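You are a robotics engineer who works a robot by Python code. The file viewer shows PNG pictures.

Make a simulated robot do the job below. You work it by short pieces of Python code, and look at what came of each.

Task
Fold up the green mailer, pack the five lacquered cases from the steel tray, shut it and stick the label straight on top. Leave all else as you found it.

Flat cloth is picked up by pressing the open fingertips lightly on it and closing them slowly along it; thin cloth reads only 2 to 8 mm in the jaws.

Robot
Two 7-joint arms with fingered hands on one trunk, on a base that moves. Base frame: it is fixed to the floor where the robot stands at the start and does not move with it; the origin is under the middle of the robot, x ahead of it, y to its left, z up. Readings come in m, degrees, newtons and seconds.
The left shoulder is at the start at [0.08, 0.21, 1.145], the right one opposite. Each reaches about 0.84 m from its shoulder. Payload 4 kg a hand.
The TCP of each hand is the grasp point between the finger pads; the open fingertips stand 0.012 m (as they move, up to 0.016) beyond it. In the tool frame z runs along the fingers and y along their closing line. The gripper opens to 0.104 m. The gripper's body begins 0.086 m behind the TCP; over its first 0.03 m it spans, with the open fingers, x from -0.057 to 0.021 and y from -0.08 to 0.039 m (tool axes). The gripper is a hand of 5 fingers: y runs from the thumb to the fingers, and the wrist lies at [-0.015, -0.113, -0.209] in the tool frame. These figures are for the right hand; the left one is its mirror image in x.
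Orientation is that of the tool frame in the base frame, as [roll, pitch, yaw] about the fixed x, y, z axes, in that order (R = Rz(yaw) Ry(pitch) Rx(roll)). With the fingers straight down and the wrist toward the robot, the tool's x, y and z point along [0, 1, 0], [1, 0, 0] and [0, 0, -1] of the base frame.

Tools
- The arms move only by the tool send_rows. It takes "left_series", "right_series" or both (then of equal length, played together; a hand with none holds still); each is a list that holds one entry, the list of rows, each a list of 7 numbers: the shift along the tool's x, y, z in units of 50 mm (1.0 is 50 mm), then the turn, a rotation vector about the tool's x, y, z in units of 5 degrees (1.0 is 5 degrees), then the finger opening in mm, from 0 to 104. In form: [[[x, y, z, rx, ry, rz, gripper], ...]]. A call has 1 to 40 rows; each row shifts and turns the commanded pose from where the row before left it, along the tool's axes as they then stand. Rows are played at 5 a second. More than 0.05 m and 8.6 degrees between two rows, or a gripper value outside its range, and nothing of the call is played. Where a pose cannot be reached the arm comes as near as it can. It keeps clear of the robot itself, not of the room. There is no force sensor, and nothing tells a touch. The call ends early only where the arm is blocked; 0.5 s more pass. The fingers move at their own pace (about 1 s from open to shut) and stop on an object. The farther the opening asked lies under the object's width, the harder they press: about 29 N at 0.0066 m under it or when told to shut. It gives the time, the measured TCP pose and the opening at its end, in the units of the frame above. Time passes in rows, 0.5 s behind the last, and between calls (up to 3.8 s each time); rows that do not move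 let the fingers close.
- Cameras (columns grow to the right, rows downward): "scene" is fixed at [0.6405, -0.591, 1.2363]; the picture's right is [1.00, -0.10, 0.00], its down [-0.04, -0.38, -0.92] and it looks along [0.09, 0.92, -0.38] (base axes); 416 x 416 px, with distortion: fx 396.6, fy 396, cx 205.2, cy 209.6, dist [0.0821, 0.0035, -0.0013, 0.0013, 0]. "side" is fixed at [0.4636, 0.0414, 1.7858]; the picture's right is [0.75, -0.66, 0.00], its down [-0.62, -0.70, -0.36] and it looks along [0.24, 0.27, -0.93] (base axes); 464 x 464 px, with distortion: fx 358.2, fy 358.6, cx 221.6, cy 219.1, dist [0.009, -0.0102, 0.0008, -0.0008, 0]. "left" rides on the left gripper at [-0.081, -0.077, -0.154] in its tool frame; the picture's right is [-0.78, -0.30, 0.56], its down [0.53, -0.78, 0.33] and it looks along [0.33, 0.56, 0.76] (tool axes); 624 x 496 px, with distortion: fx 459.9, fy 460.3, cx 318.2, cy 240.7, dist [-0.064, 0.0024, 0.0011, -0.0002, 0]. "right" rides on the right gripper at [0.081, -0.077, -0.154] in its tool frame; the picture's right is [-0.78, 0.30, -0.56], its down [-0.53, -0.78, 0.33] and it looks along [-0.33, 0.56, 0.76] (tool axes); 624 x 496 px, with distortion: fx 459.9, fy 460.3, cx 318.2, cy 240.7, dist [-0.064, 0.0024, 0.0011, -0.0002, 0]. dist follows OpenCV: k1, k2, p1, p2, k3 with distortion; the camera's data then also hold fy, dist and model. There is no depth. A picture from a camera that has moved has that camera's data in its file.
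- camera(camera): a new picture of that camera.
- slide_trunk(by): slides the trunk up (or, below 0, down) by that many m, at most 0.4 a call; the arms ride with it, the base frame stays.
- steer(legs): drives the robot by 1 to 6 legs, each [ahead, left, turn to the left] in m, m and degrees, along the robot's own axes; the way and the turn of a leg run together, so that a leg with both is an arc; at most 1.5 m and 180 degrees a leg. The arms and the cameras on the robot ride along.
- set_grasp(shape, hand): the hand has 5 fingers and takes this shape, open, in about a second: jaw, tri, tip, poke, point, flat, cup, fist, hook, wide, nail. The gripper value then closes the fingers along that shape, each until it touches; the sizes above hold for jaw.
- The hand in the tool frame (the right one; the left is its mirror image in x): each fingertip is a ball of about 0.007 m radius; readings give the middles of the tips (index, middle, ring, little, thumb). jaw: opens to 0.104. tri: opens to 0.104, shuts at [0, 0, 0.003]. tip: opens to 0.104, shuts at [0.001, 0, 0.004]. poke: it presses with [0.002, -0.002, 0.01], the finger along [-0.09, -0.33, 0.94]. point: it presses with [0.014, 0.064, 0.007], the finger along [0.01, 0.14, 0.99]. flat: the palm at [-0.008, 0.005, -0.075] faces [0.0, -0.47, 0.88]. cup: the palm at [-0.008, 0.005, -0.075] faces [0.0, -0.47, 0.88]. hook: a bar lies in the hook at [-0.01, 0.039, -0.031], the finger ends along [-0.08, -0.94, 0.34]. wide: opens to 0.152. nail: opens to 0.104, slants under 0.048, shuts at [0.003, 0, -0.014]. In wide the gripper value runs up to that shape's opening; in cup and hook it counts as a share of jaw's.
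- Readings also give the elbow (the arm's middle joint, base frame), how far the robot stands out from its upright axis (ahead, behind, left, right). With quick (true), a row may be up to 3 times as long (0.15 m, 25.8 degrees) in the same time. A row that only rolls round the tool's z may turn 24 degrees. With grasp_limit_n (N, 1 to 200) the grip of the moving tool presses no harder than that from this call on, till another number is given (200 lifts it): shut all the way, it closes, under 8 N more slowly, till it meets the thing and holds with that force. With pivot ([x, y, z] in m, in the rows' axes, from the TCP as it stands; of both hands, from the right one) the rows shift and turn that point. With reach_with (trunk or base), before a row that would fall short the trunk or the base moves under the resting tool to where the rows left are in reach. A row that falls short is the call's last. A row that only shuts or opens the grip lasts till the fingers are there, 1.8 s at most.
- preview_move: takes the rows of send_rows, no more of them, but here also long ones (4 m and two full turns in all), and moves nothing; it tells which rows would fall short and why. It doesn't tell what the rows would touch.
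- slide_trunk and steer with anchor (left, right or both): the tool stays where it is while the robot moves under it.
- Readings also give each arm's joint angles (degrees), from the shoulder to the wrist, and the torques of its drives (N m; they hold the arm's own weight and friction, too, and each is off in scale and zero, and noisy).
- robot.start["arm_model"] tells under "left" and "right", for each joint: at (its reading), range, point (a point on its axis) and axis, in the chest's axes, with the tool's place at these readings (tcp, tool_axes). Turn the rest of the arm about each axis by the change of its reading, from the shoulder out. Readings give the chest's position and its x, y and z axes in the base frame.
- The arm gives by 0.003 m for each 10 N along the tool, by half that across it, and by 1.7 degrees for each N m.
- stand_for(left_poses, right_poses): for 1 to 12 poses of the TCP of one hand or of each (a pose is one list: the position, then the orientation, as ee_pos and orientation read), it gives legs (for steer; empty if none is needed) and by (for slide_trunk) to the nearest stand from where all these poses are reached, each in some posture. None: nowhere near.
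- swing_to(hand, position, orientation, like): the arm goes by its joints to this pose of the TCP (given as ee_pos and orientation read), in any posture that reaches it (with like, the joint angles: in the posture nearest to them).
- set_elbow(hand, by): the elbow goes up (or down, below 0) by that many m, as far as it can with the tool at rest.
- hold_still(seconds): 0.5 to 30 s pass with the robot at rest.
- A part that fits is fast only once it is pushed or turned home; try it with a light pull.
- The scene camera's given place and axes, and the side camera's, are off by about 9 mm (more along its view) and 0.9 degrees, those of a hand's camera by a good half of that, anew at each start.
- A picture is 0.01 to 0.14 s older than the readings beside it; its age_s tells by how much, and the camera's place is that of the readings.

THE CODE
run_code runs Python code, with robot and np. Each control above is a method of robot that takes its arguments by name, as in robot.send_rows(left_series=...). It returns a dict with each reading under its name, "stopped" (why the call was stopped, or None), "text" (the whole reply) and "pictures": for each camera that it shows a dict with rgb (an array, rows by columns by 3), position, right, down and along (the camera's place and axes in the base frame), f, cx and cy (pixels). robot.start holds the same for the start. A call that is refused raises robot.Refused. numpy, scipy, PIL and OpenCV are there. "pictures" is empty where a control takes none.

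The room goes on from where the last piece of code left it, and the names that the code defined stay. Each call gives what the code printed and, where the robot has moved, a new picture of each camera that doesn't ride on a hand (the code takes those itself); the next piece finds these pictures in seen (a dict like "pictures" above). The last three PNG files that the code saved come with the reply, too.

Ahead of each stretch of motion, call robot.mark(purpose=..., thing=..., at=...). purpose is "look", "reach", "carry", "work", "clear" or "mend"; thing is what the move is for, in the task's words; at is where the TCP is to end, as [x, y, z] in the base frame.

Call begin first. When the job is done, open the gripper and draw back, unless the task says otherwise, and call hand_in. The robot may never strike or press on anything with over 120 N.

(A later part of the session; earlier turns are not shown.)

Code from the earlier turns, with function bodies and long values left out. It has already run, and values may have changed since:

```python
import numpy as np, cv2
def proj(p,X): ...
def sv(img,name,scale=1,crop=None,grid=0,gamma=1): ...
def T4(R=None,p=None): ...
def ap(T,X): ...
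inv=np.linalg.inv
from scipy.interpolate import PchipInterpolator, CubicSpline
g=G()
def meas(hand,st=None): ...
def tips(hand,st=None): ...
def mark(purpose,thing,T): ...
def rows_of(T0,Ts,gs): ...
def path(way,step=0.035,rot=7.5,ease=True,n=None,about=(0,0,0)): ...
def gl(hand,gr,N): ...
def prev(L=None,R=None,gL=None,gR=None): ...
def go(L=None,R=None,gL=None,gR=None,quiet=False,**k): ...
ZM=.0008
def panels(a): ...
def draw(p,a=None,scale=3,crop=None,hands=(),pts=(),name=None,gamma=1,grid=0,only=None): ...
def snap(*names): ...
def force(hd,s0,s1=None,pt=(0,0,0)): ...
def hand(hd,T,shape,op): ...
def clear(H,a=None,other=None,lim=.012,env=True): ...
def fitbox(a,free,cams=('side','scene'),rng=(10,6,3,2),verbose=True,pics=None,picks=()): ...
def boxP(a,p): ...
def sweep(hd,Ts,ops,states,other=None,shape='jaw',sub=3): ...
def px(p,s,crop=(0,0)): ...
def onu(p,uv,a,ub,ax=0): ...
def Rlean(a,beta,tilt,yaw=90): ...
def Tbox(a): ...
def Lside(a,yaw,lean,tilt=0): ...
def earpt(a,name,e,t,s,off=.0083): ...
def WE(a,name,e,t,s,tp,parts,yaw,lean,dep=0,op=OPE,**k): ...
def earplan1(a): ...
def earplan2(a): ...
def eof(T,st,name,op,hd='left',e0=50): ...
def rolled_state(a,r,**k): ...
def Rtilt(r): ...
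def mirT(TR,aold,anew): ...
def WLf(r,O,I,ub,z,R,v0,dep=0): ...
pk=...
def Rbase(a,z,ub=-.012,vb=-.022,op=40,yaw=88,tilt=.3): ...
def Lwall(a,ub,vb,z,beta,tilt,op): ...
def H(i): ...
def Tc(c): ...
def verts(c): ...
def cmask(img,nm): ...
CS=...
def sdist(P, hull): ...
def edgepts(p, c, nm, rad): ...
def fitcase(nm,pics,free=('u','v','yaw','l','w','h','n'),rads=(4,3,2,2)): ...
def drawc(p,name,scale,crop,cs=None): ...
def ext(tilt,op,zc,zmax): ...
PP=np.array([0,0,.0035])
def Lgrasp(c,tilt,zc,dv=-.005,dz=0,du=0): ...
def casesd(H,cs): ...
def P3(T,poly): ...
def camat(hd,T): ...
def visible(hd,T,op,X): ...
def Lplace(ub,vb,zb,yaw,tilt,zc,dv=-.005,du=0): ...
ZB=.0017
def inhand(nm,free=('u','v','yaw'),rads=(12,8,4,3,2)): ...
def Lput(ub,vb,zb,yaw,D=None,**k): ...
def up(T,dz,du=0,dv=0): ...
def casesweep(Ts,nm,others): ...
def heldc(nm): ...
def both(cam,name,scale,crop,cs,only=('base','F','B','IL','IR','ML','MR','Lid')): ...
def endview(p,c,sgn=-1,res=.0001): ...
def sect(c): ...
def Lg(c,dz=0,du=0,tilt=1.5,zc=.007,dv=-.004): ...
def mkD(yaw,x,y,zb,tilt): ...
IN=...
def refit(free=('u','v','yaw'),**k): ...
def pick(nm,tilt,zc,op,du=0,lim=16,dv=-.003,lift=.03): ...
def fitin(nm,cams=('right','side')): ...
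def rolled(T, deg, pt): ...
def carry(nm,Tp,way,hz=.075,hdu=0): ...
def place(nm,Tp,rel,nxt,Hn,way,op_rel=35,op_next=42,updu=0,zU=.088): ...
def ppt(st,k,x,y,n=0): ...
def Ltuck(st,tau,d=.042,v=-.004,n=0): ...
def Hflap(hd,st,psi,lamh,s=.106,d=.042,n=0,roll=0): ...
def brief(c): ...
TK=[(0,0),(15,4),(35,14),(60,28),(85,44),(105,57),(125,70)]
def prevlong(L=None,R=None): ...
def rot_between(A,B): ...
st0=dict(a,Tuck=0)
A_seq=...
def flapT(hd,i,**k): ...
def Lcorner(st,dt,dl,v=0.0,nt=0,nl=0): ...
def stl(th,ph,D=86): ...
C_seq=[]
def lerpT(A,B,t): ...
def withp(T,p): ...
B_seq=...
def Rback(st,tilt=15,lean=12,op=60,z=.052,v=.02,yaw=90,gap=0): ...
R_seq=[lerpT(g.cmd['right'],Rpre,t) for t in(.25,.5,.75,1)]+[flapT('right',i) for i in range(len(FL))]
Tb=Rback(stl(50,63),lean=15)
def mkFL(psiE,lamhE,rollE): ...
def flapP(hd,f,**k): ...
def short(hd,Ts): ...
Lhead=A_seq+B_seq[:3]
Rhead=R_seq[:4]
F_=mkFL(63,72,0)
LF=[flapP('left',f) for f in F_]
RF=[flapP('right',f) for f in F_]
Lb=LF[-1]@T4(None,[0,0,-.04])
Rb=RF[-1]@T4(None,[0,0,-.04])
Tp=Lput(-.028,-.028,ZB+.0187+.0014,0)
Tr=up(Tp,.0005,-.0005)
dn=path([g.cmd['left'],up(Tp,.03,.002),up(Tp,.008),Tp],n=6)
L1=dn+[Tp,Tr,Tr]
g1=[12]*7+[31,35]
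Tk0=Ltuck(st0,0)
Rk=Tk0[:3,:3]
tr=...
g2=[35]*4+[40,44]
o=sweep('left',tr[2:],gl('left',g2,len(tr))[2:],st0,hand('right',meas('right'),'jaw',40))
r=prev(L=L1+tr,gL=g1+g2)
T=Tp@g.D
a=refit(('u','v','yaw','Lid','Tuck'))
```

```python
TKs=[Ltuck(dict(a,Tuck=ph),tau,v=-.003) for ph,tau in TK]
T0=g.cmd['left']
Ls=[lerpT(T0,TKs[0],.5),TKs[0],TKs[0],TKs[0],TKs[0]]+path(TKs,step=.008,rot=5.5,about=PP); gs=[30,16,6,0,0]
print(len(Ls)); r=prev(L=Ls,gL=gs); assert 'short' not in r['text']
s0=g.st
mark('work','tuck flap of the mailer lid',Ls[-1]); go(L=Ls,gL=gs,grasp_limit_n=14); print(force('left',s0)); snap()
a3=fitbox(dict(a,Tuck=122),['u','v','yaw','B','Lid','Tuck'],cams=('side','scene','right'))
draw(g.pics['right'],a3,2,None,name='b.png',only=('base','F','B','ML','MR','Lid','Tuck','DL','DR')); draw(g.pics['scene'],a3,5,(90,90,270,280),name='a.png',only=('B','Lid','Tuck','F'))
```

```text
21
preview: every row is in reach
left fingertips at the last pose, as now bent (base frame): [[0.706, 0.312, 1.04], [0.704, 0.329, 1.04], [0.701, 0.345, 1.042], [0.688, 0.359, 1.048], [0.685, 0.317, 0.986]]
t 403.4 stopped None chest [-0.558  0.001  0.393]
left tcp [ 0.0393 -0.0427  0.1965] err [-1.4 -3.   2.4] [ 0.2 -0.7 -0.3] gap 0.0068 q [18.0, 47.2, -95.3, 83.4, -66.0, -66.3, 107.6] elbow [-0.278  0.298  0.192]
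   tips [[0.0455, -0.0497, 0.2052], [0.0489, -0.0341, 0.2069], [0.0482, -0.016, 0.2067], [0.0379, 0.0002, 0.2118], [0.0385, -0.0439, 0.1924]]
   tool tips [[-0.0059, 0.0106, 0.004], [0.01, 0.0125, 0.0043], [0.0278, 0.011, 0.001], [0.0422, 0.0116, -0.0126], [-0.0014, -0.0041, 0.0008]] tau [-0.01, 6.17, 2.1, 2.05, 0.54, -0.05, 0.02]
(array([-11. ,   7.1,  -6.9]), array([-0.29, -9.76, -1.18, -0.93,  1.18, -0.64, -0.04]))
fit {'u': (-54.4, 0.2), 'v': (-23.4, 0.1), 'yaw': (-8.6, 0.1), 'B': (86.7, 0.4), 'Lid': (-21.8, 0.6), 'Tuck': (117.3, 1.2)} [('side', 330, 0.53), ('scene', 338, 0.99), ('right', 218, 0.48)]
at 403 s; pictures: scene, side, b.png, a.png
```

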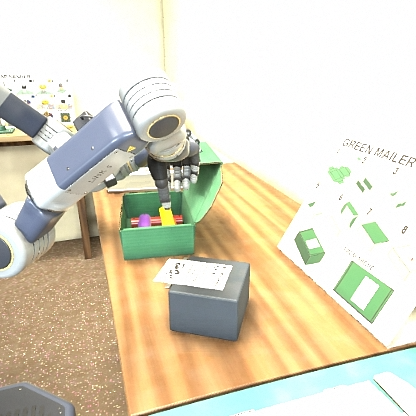

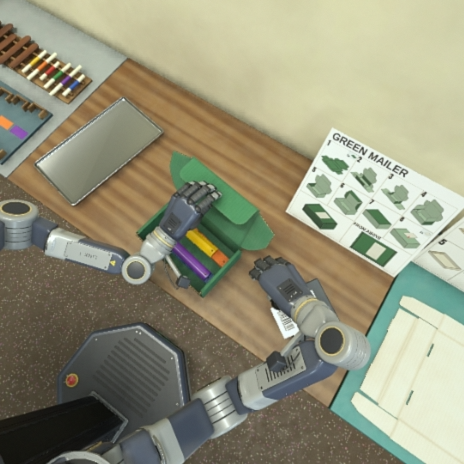

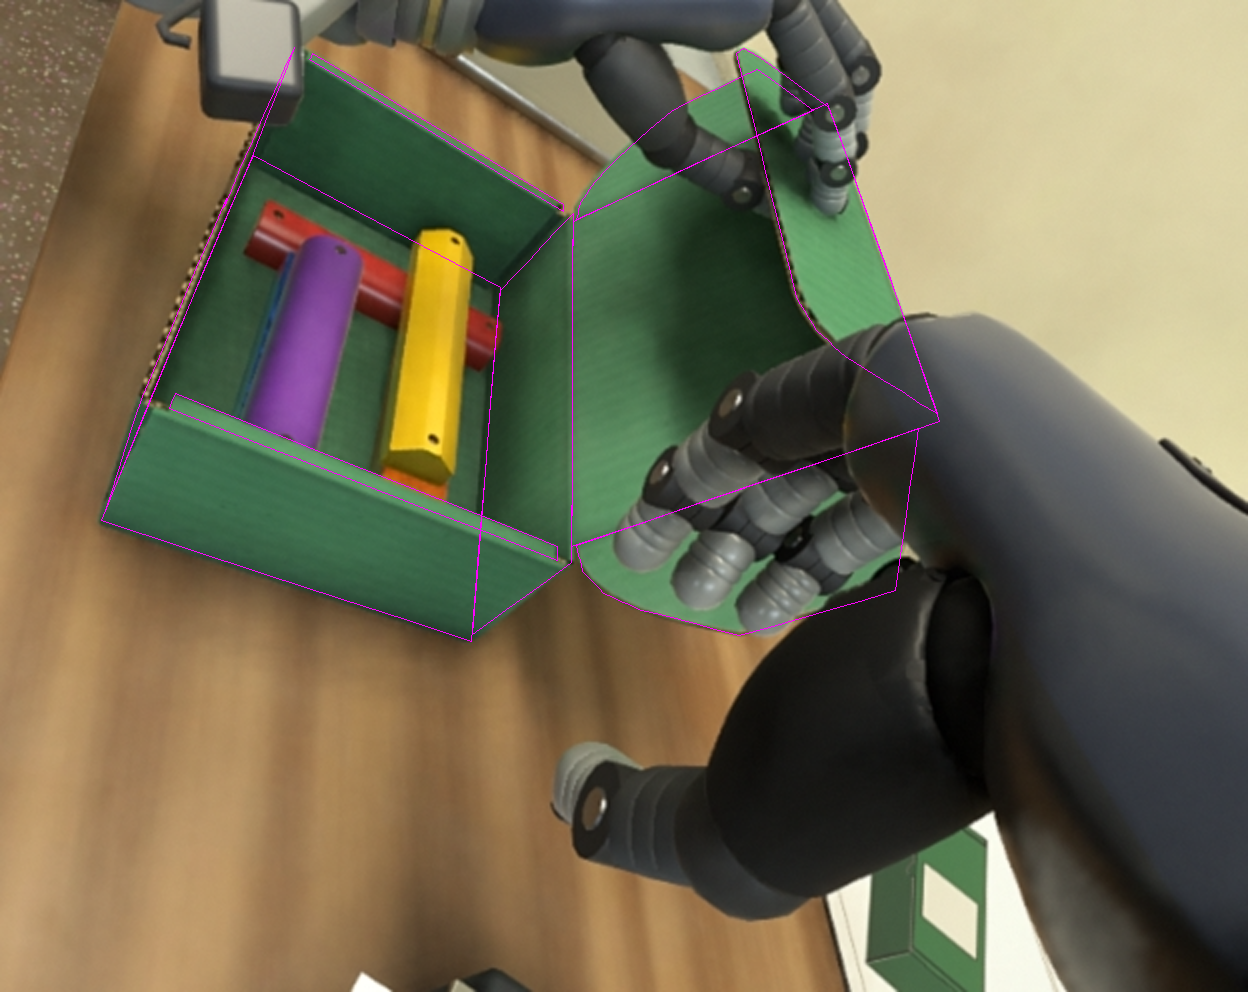

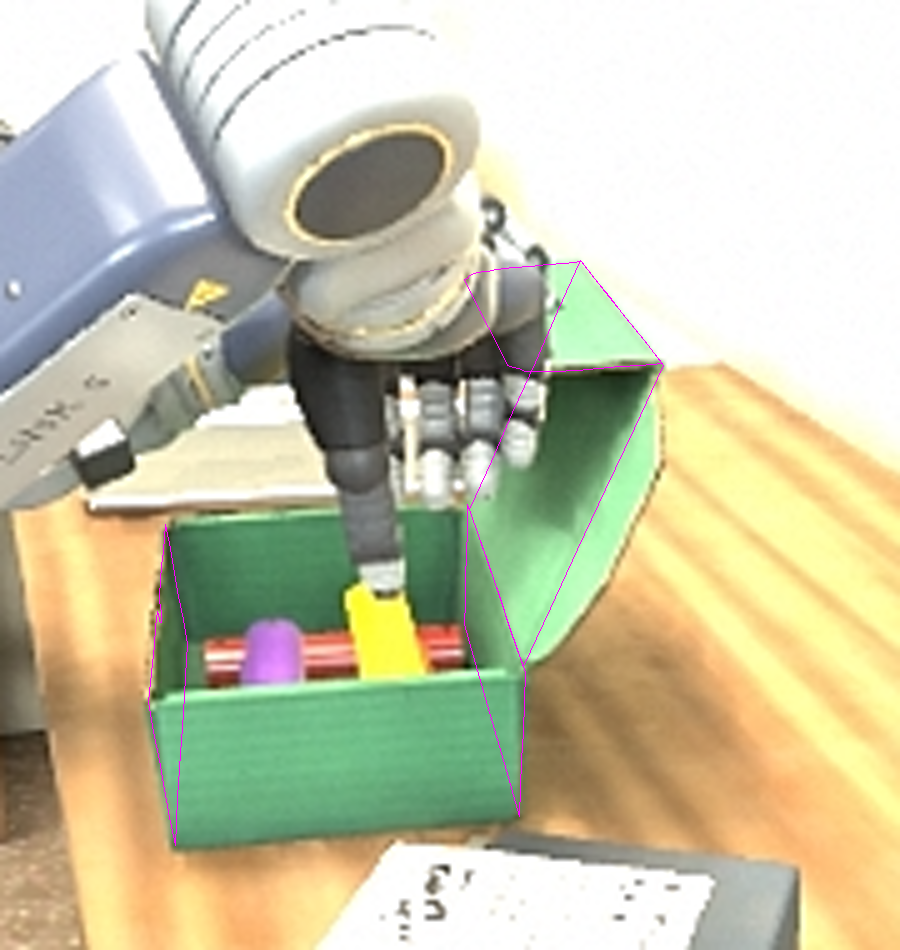

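```python
a=dict(a,u=-.0552,v=-.0219,yaw=-8.7,B=87.2,Lid=-23.2,Tuck=62)
F_=[(f[0],f[1],max(f[2],64),f[3],f[4]) for f in F_]
un=path([g.cmd['left'],Ltuck(dict(a,Tuck=100),65,v=-.003),Ltuck(dict(a,Tuck=80),60,v=-.003),Ltuck(dict(a,Tuck=68),56,v=-.003)],n=5,about=PP)
Tq=un[-1]; Lf0=flapP('left',F_[0]); Lpre=flapP('left',F_[0],d=.085); Rf0=flapP('right',F_[0]); Rpre=flapP('right',F_[0],d=.085)
Tout=Ltuck(dict(a,Tuck=64),54,d=.08,v=.025)
Lw=[Tq,Tout,withp(lerpT(Tout,Lpre,.3),boxP(a,[.075,.115,.262])),withp(lerpT(Tout,Lpre,.65),boxP(a,[.10,.195,.22])),Lpre,Lf0]
Ltr=path(Lw,step=.035,rot=8); Ls=un+[Tq]+Ltr; gL=[0]*4+[12,30,40]
R0_=g.cmd['right']; Rw=[R0_,withp(lerpT(R0_,Rpre,.5),boxP(a,[.065,-.228,.175])),Rpre,Rf0]
Rs=path(Rw,n=len(Ls)); print(len(Ls),len(Rs))
o=sweep('left',Ltr,40,a); o2=sweep('right',Rs,40,a)
print(min(clear(hand('left',A,'jaw',40),None,hand('right',B,'jaw',40),env=False).get('other',(0,0,99))[2] for A,B in zip(Ls,Rs)))
r=prev(L=Ls,R=Rs,gL=gL)
```

```text
24 24
{}
{}
99
preview: every row is in reach
left fingertips at the last pose, as now bent (base frame): [[0.72, 0.475, 0.986], [0.713, 0.474, 0.971], [0.703, 0.476, 0.956], [0.694, 0.489, 0.944], [0.704, 0.473, 0.988]]
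right fingertips at the last pose, as now bent (base frame): [[0.758, 0.17, 0.98], [0.75, 0.17, 0.965], [0.743, 0.165, 0.95], [0.736, 0.152, 0.938], [0.706, 0.18, 0.999]]
at 403 s; pictures: scene, side
```

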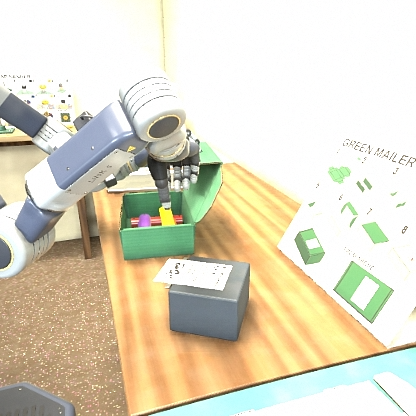

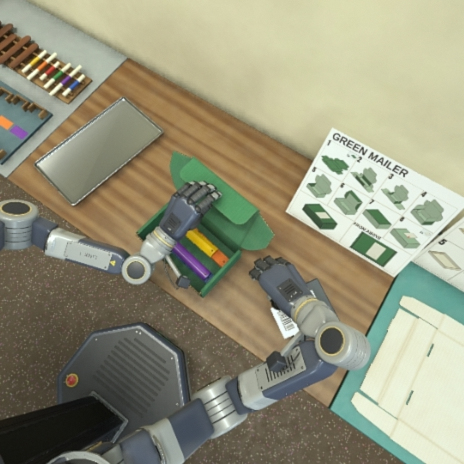

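```python
mark('reach','dust flaps of the mailer lid',Lf0); go(L=Ls,R=Rs,gL=gL); snap()
a3=fitbox(a,['u','v','yaw','F','B','Lid','Tuck','DL','DR'],cams=('side','scene'))
ON=('base','F','B','ML','MR','Lid','Tuck','DL','DR')
draw(g.pics['right'],a3,1.7,None,name='b.png',only=ON); draw(g.pics['left'],a3,1.7,None,name='a.png',only=ON); draw(g.pics['scene'],a3,5,(90,90,270,280),name='c.png',only=ON)
```

```text
t 408.7 stopped None chest [-0.558  0.003  0.393]
left tcp [0.0892 0.1096 0.1643] err [-1.2 -0.9 -1.3] [-0.2 -0.2 -0.2] gap 0.039 q [45.0, 54.2, -70.9, 65.9, 106.9, -40.3, 43.8] elbow [-0.325  0.391  0.214]
   tips [[0.1158, 0.1083, 0.1573], [0.1092, 0.109, 0.1427], [0.1022, 0.1139, 0.1268], [0.0963, 0.1277, 0.1152], [0.0646, 0.1032, 0.1755]]
   tool tips [[-0.0057, 0.0267, 0.0042], [0.0103, 0.0272, 0.0046], [0.028, 0.0285, 0.0011], [0.0419, 0.03, -0.0117], [0.0005, -0.0275, 0.0031]] tau [0.04, 11.74, 4.73, 4.37, 0.62, 0.49, -0.1]
right tcp [ 0.0436 -0.1919  0.1652] err [-0.5 -0.1 -0.4] [-0.3  0.  -0.1] gap 0.0403 q [20.1, 22.2, 0.9, 87.6, 54.7, -66.4, 51.3] elbow [-0.394 -0.241  0.105]
   tips [[0.0688, -0.1998, 0.158], [0.0621, -0.1986, 0.1435], [0.0539, -0.2006, 0.1284], [0.0449, -0.2116, 0.1164], [0.0218, -0.1782, 0.1767]]
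   tool tips [[0.0054, 0.0267, 0.0031], [-0.0106, 0.0271, 0.0034], [-0.0276, 0.0278, 0.0004], [-0.0416, 0.03, -0.0116], [-0.0004, -0.028, 0.003]] tau [-0.03, 10.74, -0.41, 5.59, 0.99, 0.89, -0.32]
fit {'u': (-50.4, 0.2), 'v': (-21.7, 0.2), 'yaw': (-7.2, 0.1), 'F': (85.2, 0.2), 'B': (85.8, 0.4), 'Lid': (-16.4, 0.6), 'Tuck': (58.3, 0.9), 'DL': (6.9, 1.0), 'DR': (3.0, 0.5)} [('side', 454, 0.96), ('scene', 233, 1.01)]
at 409 s; pictures: scene, side, b.png, a.png, c.png
```

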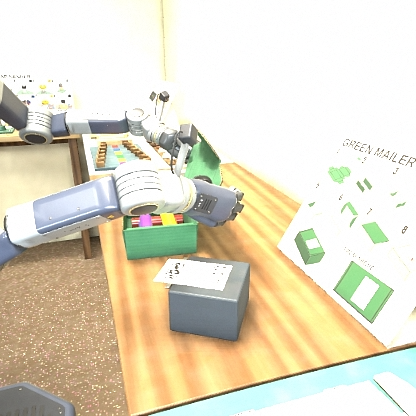

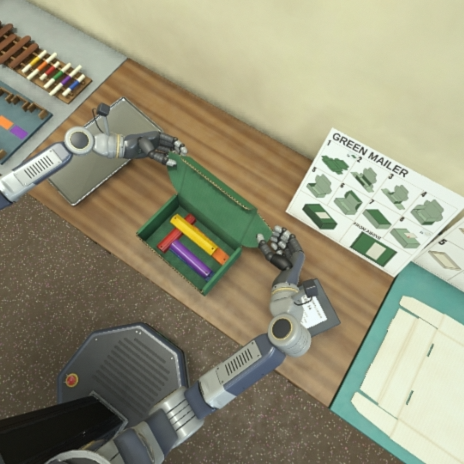

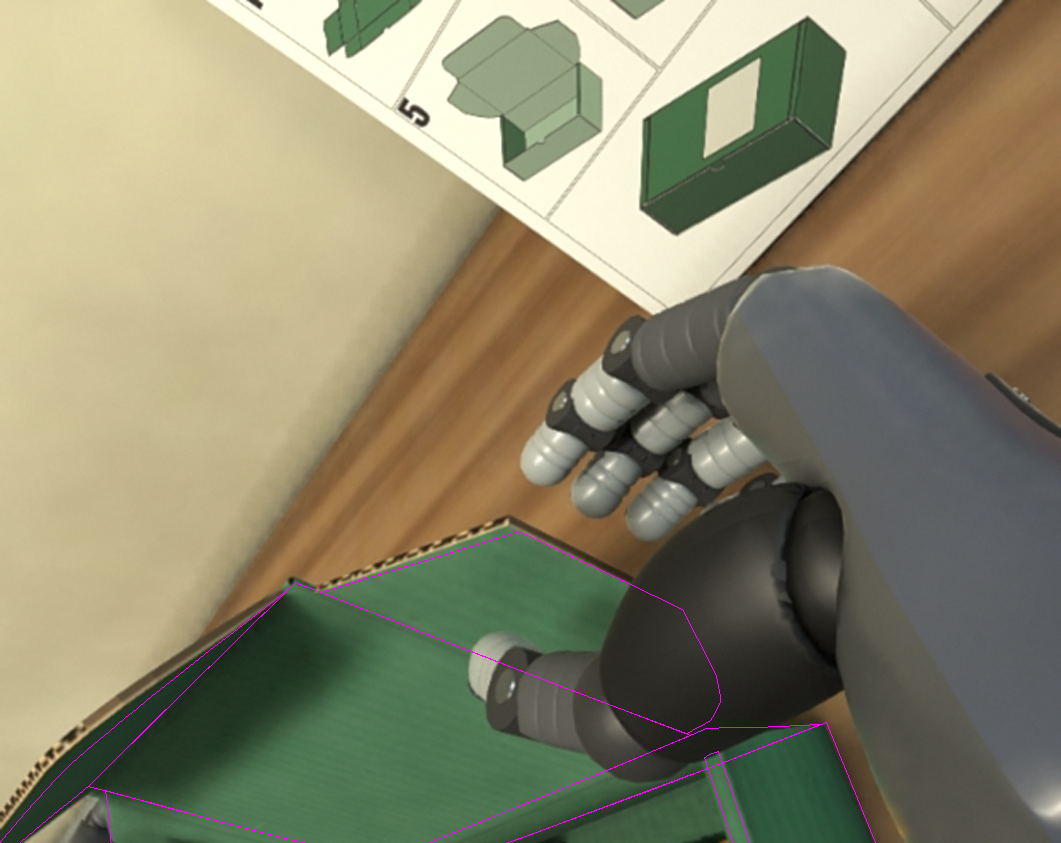

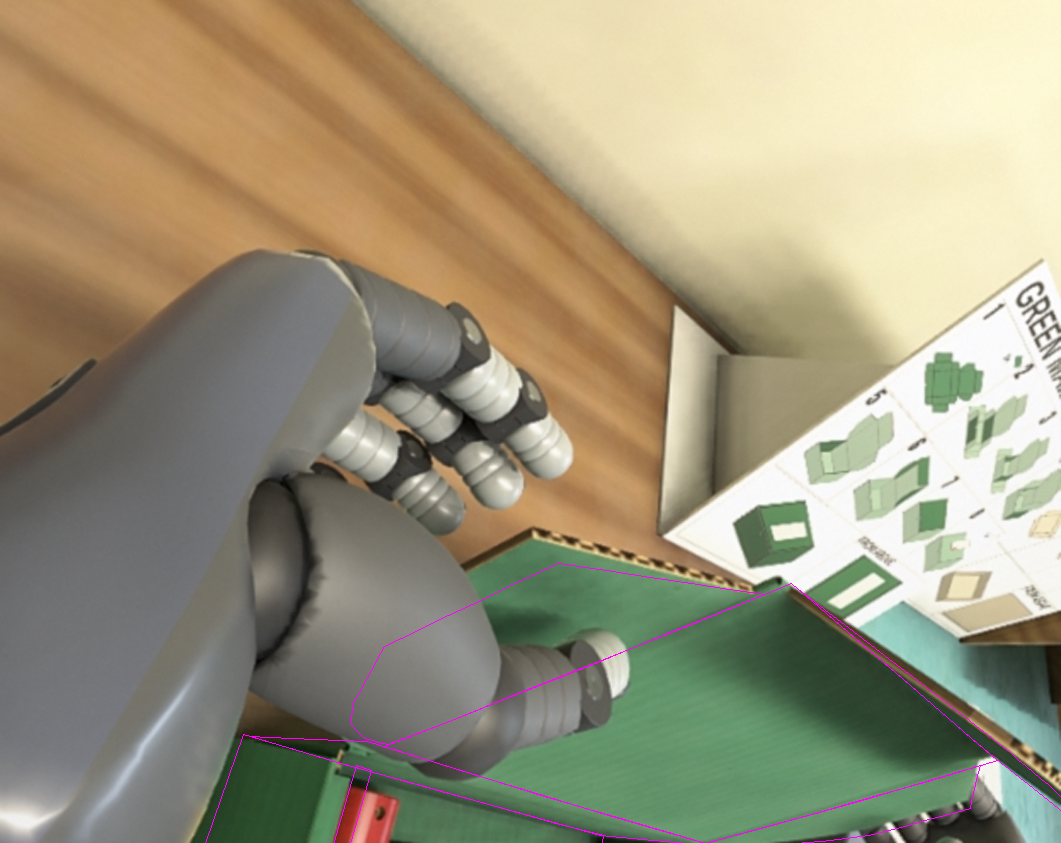

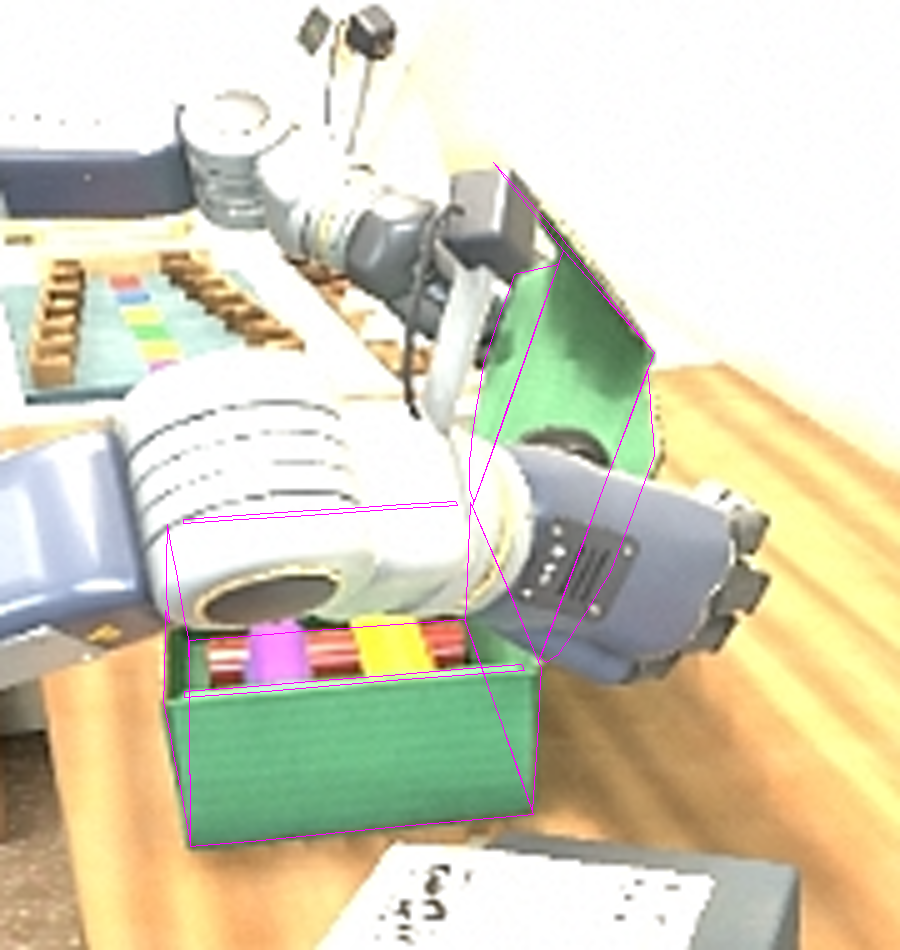

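```python
a4=fitbox(dict(a3,DL=2,DR=2,Tuck=56),['u','v','yaw','F','B','Lid','Tuck','DL','DR'],cams=('side','scene','left','right'),rng=(8,6,3,2))
pk=[('left','DL',(.26,.167),px((533,530),1.7,None)),('left','Lid',(.2885,.1075),px((790,585),1.7,None)),('right','DR',(.26,-.167),px((508,519),1.7,None)),('right','Lid',(.2885,-.1075),px((292,582),1.7,None)),
    ('left','OL',(.0755,.1875),px((335,755),1.7,None)),('left','OL',(.0755,.118),px((243,737),1.7,None)),('right','OR',(.0755,-.118),px((828,724),1.7,None))]
print([ (p[1],(proj(g.pics[p[0]],ap(panels(a4)[p[1]][0],[*p[2],ZM]))-p[3]).round(1)) for p in pk])
draw(g.pics['right'],a4,1.7,None,name='b.png',only=ON); draw(g.pics['left'],a4,1.7,None,name='a.png',only=ON)
```

```text
fit {'u': (-50.2, 0.2), 'v': (-21.7, 0.2), 'yaw': (-6.9, 0.1), 'F': (85.1, 0.2), 'B': (86.8, 0.4), 'Lid': (-17.7, 0.7), 'Tuck': (57.1, 0.4), 'DL': (4.9, 0.8), 'DR': (2.2, 0.5)} [('side', 452, 0.55), ('scene', 216, 1.0), ('left', 46, 0.95), ('right', 62, 0.48)]
Traceback (most recent call last):
  File "code245", line 2, in <module>
    pk=[('left','DL',(.26,.167),px((533,530),1.7,None)),('left','Lid',(.2885,.1075),px((790,585),1.7,None)),('right','DR',(.26,-.167),px((508,519),1.7,None)),('right','Lid',(.2885,-.1075),px((292,582),1.7,None)),
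                                ~~^^^^^^^^^^^^^^^^^^^^
  File "code147", line 1, in px
    def px(p,s,crop=(0,0)): return (np.array(p,float)+.5)/s-.5+np.array(crop[:2])
                                                                        ~~~~^^^^
TypeError: 'NoneType' object is not subscriptable
at 409 s; pictures: none, as the robot has not moved
```

```python
pk=[('left','DL',(.26,.167),px((533,530),1.7)),('left','Lid',(.2885,.1075),px((790,585),1.7)),('right','DR',(.26,-.167),px((508,519),1.7)),('right','Lid',(.2885,-.1075),px((292,582),1.7)),
    ('left','OL',(.0755,.118),px((243,737),1.7)),('right','OR',(.0755,-.1875),px((706,757),1.7)),('right','OR',(.0755,-.118),px((828,724),1.7))]
pk=[p for p in pk if p[2]!=(.0755,-.1875)]
print([ (p[1],(proj(g.pics[p[0]],ap(panels(a4)[p[1]][0],[*p[2],ZM]))-p[3]).round(1)) for p in pk])
a5=fitbox(a4,['u','v','yaw','F','B','Lid','Tuck','DL','DR'],cams=('side','scene','left','right'),rng=(4,3,2),picks=pk)
print([ (p[1],(proj(g.pics[p[0]],ap(panels(a5)[p[1]][0],[*p[2],ZM]))-p[3]).round(1)) for p in pk])
draw(g.pics['right'],a5,1.7,None,name='b.png',only=ON); draw(g.pics['left'],a5,1.7,None,name='a.png',only=ON)
```

```text
[('DL', array([12.3, 16.4])), ('Lid', array([-0.2, -0.1])), ('DR', array([6. , 5.1])), ('Lid', array([2.1, 0.1])), ('OL', array([ 0.2, -2.1])), ('OR', array([-2.1, -2.9]))]
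fit {'u': (-50.4, 0.2), 'v': (-21.6, 0.2), 'yaw': (-7.0, 0.1), 'F': (85.2, 0.2), 'B': (86.4, 0.4), 'Lid': (-17.2, 0.6), 'Tuck': (57.1, 0.4), 'DL': (4.9, 0.7), 'DR': (2.1, 0.5)} [('side', 451, 0.6), ('scene', 225, 1.03), ('left', 43, 0.86), ('right', 61, 0.5)]
[('DL', array([12.5, 16.1])), ('Lid', array([-0. , -0.3])), ('DR', array([5.9, 4.9])), ('Lid', array([1.9, 0.2])), ('OL', array([ 0.2, -2. ])), ('OR', array([-2. , -2.6]))]
at 409 s; pictures: b.png, a.png
```

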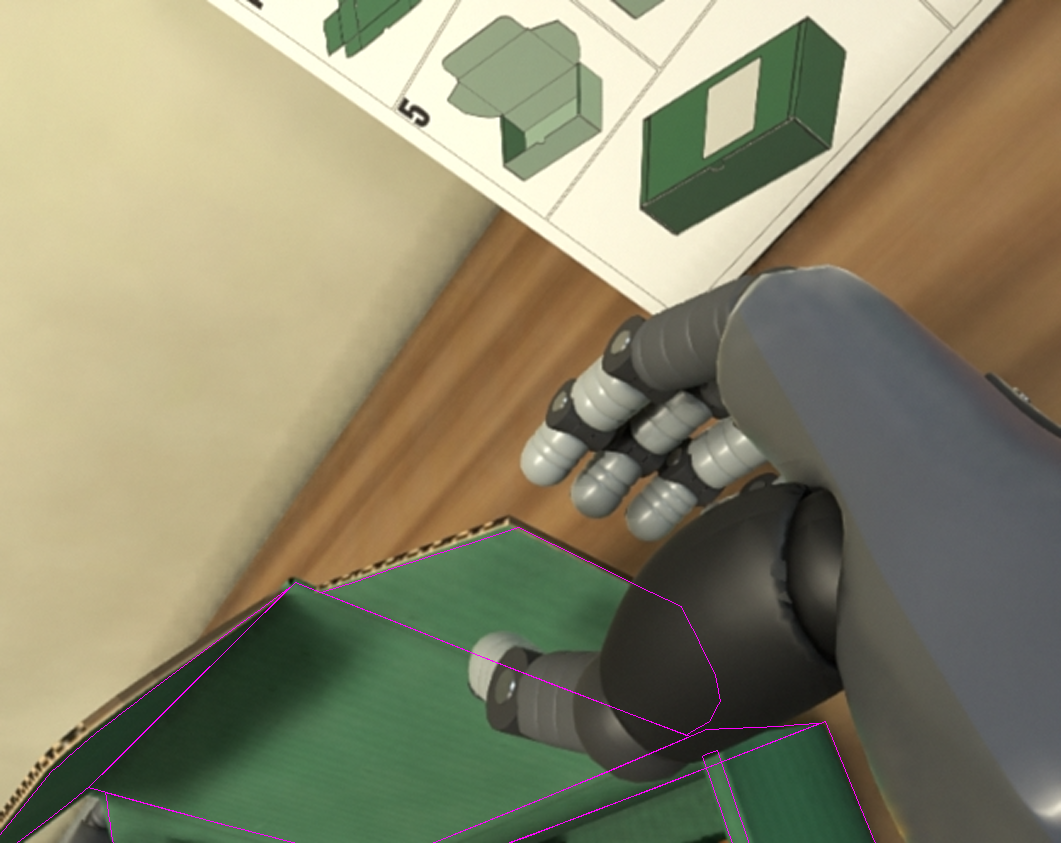

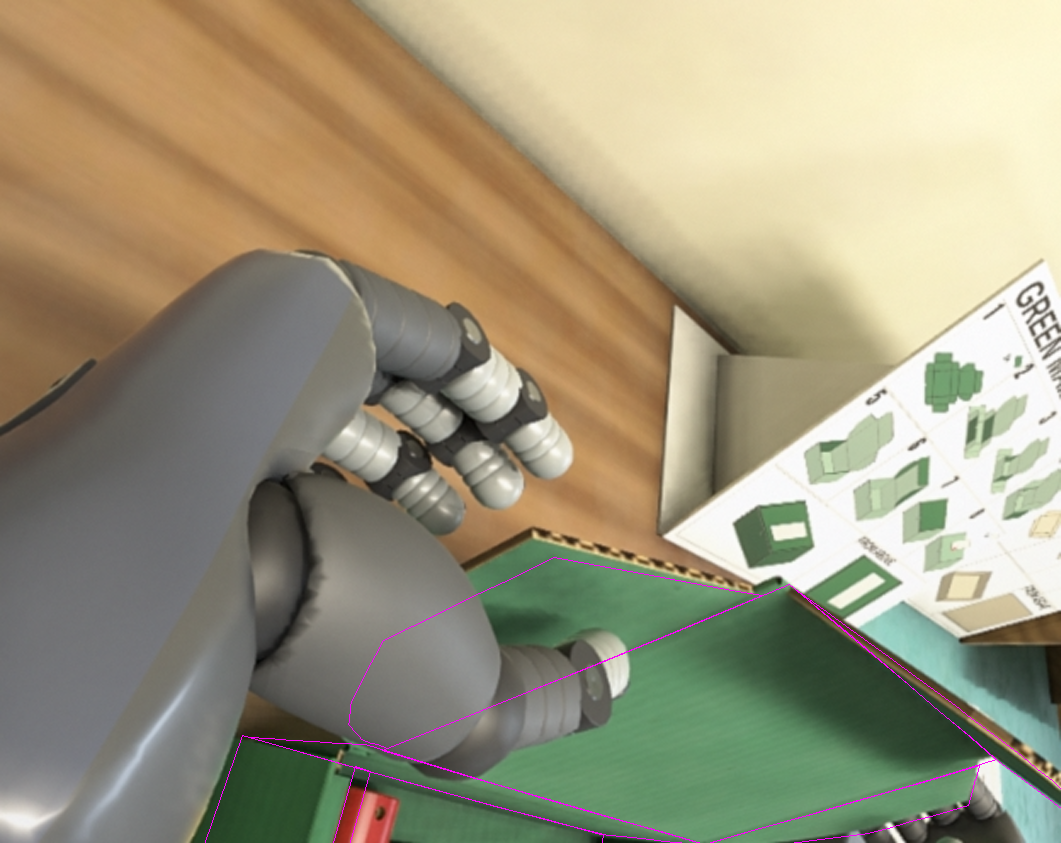

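```python
a=dict(a5,u=-.0507,v=-.0211,DL=0,DR=0)
F_=[(0,15,69,65,0),(20,24,69,65,0),(45,38,71,66,0),(70,50,78,67,0),(92,60,89,68,0),(102,64,101,70,0),(102,64,116,71,0),(99,63,130,72,0)]
def flapP(hd,f,**k): return Hflap(hd,dict(a,DL=f[0],DR=f[0],Lid=f[2]-a['B']),f[1],f[3],roll=f[4],**k)
def Fint(F,ts):
    F=np.array(F,float); s=np.r_[0,np.cumsum(np.hypot(np.diff(F[:,0])*.042,np.diff(F[:,2])*.11))]; return PchipInterpolator(s/s[-1],F)(ts)
def easeT(n):
    w=np.ones(n); w[0]=w[-1]=.45; w[1]=w[-2]=.8; return np.cumsum(w)/w.sum()
Fs=Fint(F_[:6],easeT(17))
S={}
for hd in('left','right'):
    T0=flapP(hd,F_[0]); S[hd]=[lerpT(g.cmd[hd],T0,.5),T0,T0,T0,T0]+[flapP(hd,f) for f in Fs]
gs=[32,18,6,0,0]
r=prev(L=S['left'],R=S['right'],gL=gs,gR=gs)
print(max(rot_between(A,B) for A,B in zip(S['left'][:-1],S['left'][1:])))
ok=prevlong(L=S['left'][::2]+[flapP('left',f) for f in F_[5:]],R=S['right'][::2]+[flapP('right',f) for f in F_[5:]])
assert 'short' not in r['text'] and ok
mark('work','dust flaps of the mailer lid',S['left'][-1]); go(L=S['left'],R=S['right'],gL=gs,gR=gs,grasp_limit_n=10); snap()
b=dict(a,DL=98,DR=98,Lid=101-a['B'])
a3=fitbox(b,['u','v','yaw','B','Lid','Tuck','DL','DR'],cams=('side','scene'))
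draw(g.pics['right'],a3,1.7,None,name='b.png',only=ON); draw(g.pics['left'],a3,1.7,None,name='a.png',only=ON); draw(g.pics['side'],a3,5,(110,120,290,310),name='c.png',only=ON)
```

```text
preview: every row is in reach
left fingertips at the last pose, as now bent (base frame): [[0.618, 0.44, 0.987], [0.612, 0.44, 0.972], [0.603, 0.441, 0.956], [0.588, 0.447, 0.947], [0.597, 0.389, 0.99]]
right fingertips at the last pose, as now bent (base frame): [[0.645, 0.197, 0.989], [0.639, 0.197, 0.973], [0.63, 0.193, 0.958], [0.617, 0.185, 0.948], [0.614, 0.243, 0.991]]
5
left 14 every row is in reach
right 14 every row is in reach
t 415.3 stopped None chest [-0.561  0.004  0.393]
left tcp [-0.0237  0.0807  0.1727] err [-0.6  4.2  5.5] [ 0.1 -1.1  0.7] gap 0.0065 q [48.9, 11.6, -83.4, 112.6, -37.8, -60.7, 134.2] elbow [-0.458  0.266  0.1  ]
   tips [[-0.0145, 0.0861, 0.1766], [-0.0184, 0.0877, 0.161], [-0.0275, 0.0886, 0.1457], [-0.0425, 0.0953, 0.1355], [-0.0258, 0.0728, 0.1744]]
   tool tips [[-0.0064, 0.0087, 0.0033], [0.0096, 0.0102, 0.004], [0.0271, 0.0085, 0.0007], [0.0418, 0.0079, -0.0118], [-0.0012, -0.0081, 0.002]] tau [-3.36, 0.95, -2.14, 3.34, 0.9, 0.93, -0.28]
right tcp [-0.0493 -0.1265  0.1728] err [-2.  -4.   5.6] [-0.2 -0.6 -0.8] gap 0.0029 q [-12.2, -0.8, -18.2, 115.7, -52.7, -65.2, 135.6] elbow [-0.504 -0.218  0.092]
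   tips [[-0.0419, -0.1325, 0.1778], [-0.0476, -0.1322, 0.1603], [-0.0568, -0.1306, 0.146], [-0.0717, -0.1364, 0.1357], [-0.0487, -0.1182, 0.1749]]
   tool tips [[0.0074, 0.0071, 0.0033], [-0.011, 0.0077, 0.0035], [-0.0276, 0.0056, 0.0], [-0.0419, 0.0082, -0.0122], [0.0018, -0.008, 0.0026]] tau [-1.8, 4.58, -2.82, 2.03, 1.12, 0.96, -0.55]
fit {'u': (-67.9, 0.2), 'v': (-17.1, 0.2), 'yaw': (-7.3, 0.1), 'B': (84.8, 0.3), 'Lid': (6.4, 0.5), 'Tuck': (53.7, 0.5), 'DL': (61.2, 2.1), 'DR': (106.5, 18.5)} [('side', 291, 0.54), ('scene', 297, 0.97)]
at 415 s; pictures: scene, side, b.png, a.png, c.png
```

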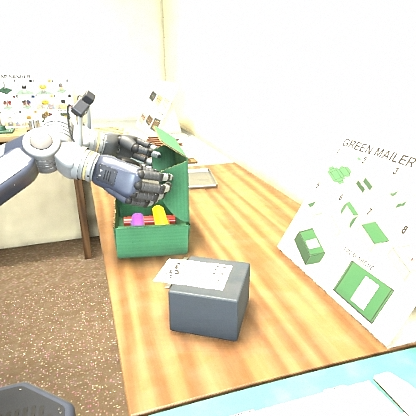

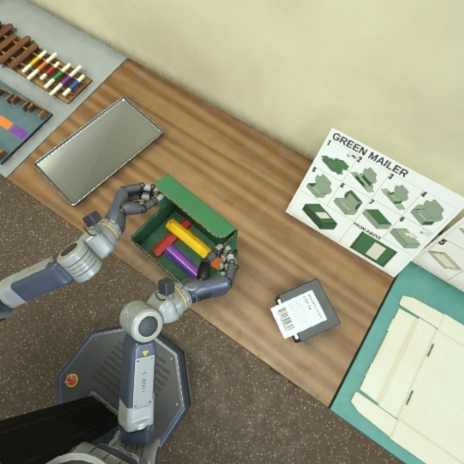

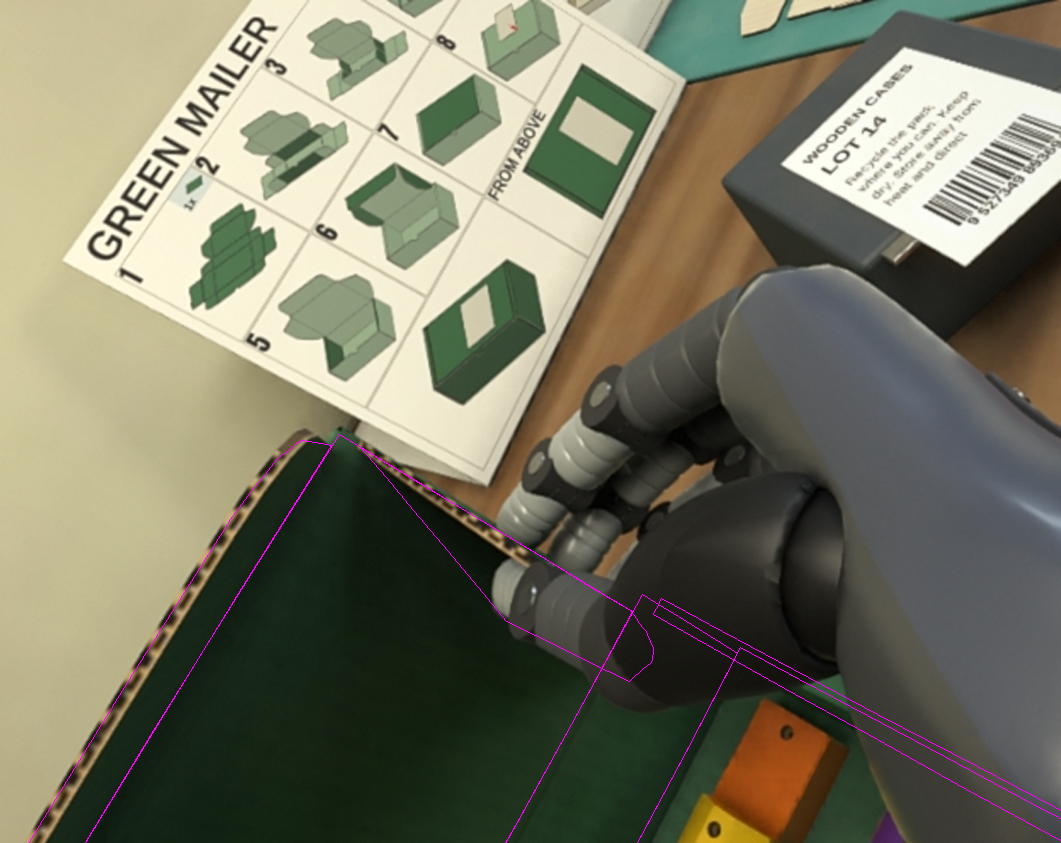

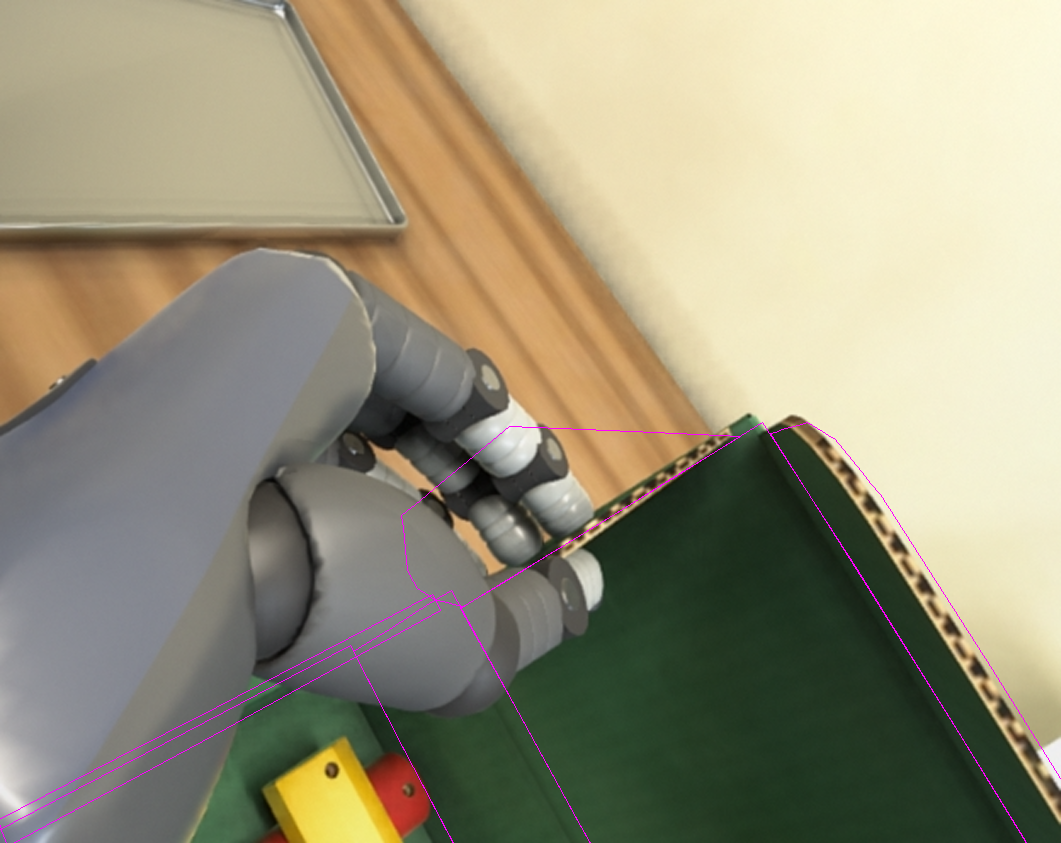

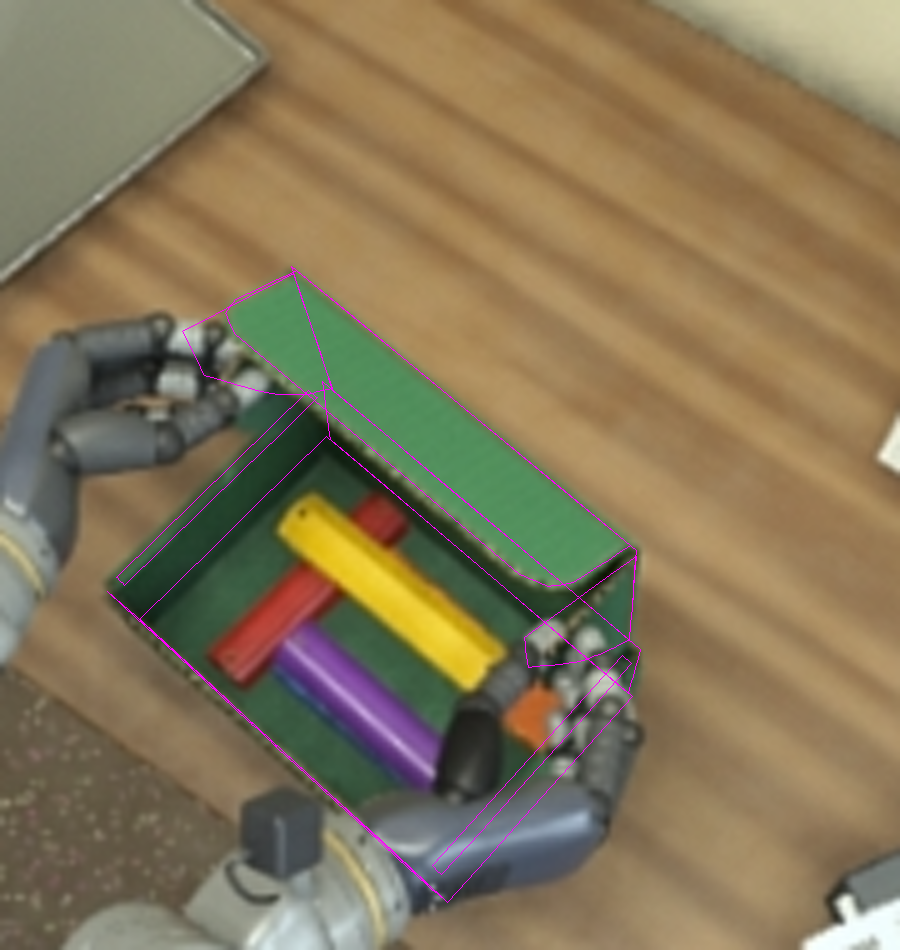

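```python
b=dict(a3,DL=96,DR=95)
b=fitbox(b,['u','v','yaw','F','B','Lid','Tuck'],cams=('side','scene'),rng=(4,3,2))
pk=[('left','Lid',(.2885,.1075),px((752,418),1.7)),('right','Lid',(.2885,-.1075),px((343,430),1.7))]
print([(proj(g.pics[p[0]],ap(panels(b)[p[1]][0],[*p[2],ZM]))-p[3]).round(1) for p in pk])
for hd,k in(('left','DL'),('right','DR')):
    Tf=panels(b)[k][0]; Y=ap(inv(Tf),tips(hd)); print(hd,'s,d,n',np.round(np.c_[Y[:,0]-.144,np.abs(Y[:,1])-.1075,ZM-Y[:,2]]*1e3,1).tolist(), 'pin',np.round((ap(inv(Tf),ap(meas(hd),PP))-[.144,np.sign(Y[0,1])*.1075,ZM])*1e3,1))
print(P3(panels(b)['base'][0],panels(b)['base'][1]).round(3))
draw(g.pics['scene'],b,6,(90,110,230,270),name='c.png',only=ON); sv(g.pics['scene']['rgb'],'b.png',6,(90,110,230,270),gamma=1.6)
```

```text
fit {'u': (-68.5, 0.2), 'v': (-17.3, 0.2), 'yaw': (-7.2, 0.1), 'F': (86.3, 0.2), 'B': (84.6, 0.3), 'Lid': (6.6, 0.5), 'Tuck': (53.7, 0.4)} [('side', 285, 0.55), ('scene', 309, 0.98)]
[array([6.6, 3. ]), array([-1.9,  2. ])]
left s,d,n [[107.7, 38.3, 5.9], [92.3, 42.4, 7.4], [77.1, 51.9, 8.2], [67.3, 67.2, 14.5], [105.7, 49.3, -7.7]] pin [102.9  44.5   1.5]
right s,d,n [[108.9, 37.7, 6.8], [91.5, 43.7, 7.8], [77.4, 53.4, 8.2], [67.5, 67.0, 17.0], [106.2, 47.5, -5.7]] pin [103.  -43.6  -0.8]
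[[-0.158 -0.125  0.001]
 [-0.009 -0.144  0.001]
 [ 0.021  0.09   0.001]
 [-0.128  0.109  0.001]]
at 415 s; pictures: c.png, b.png
```

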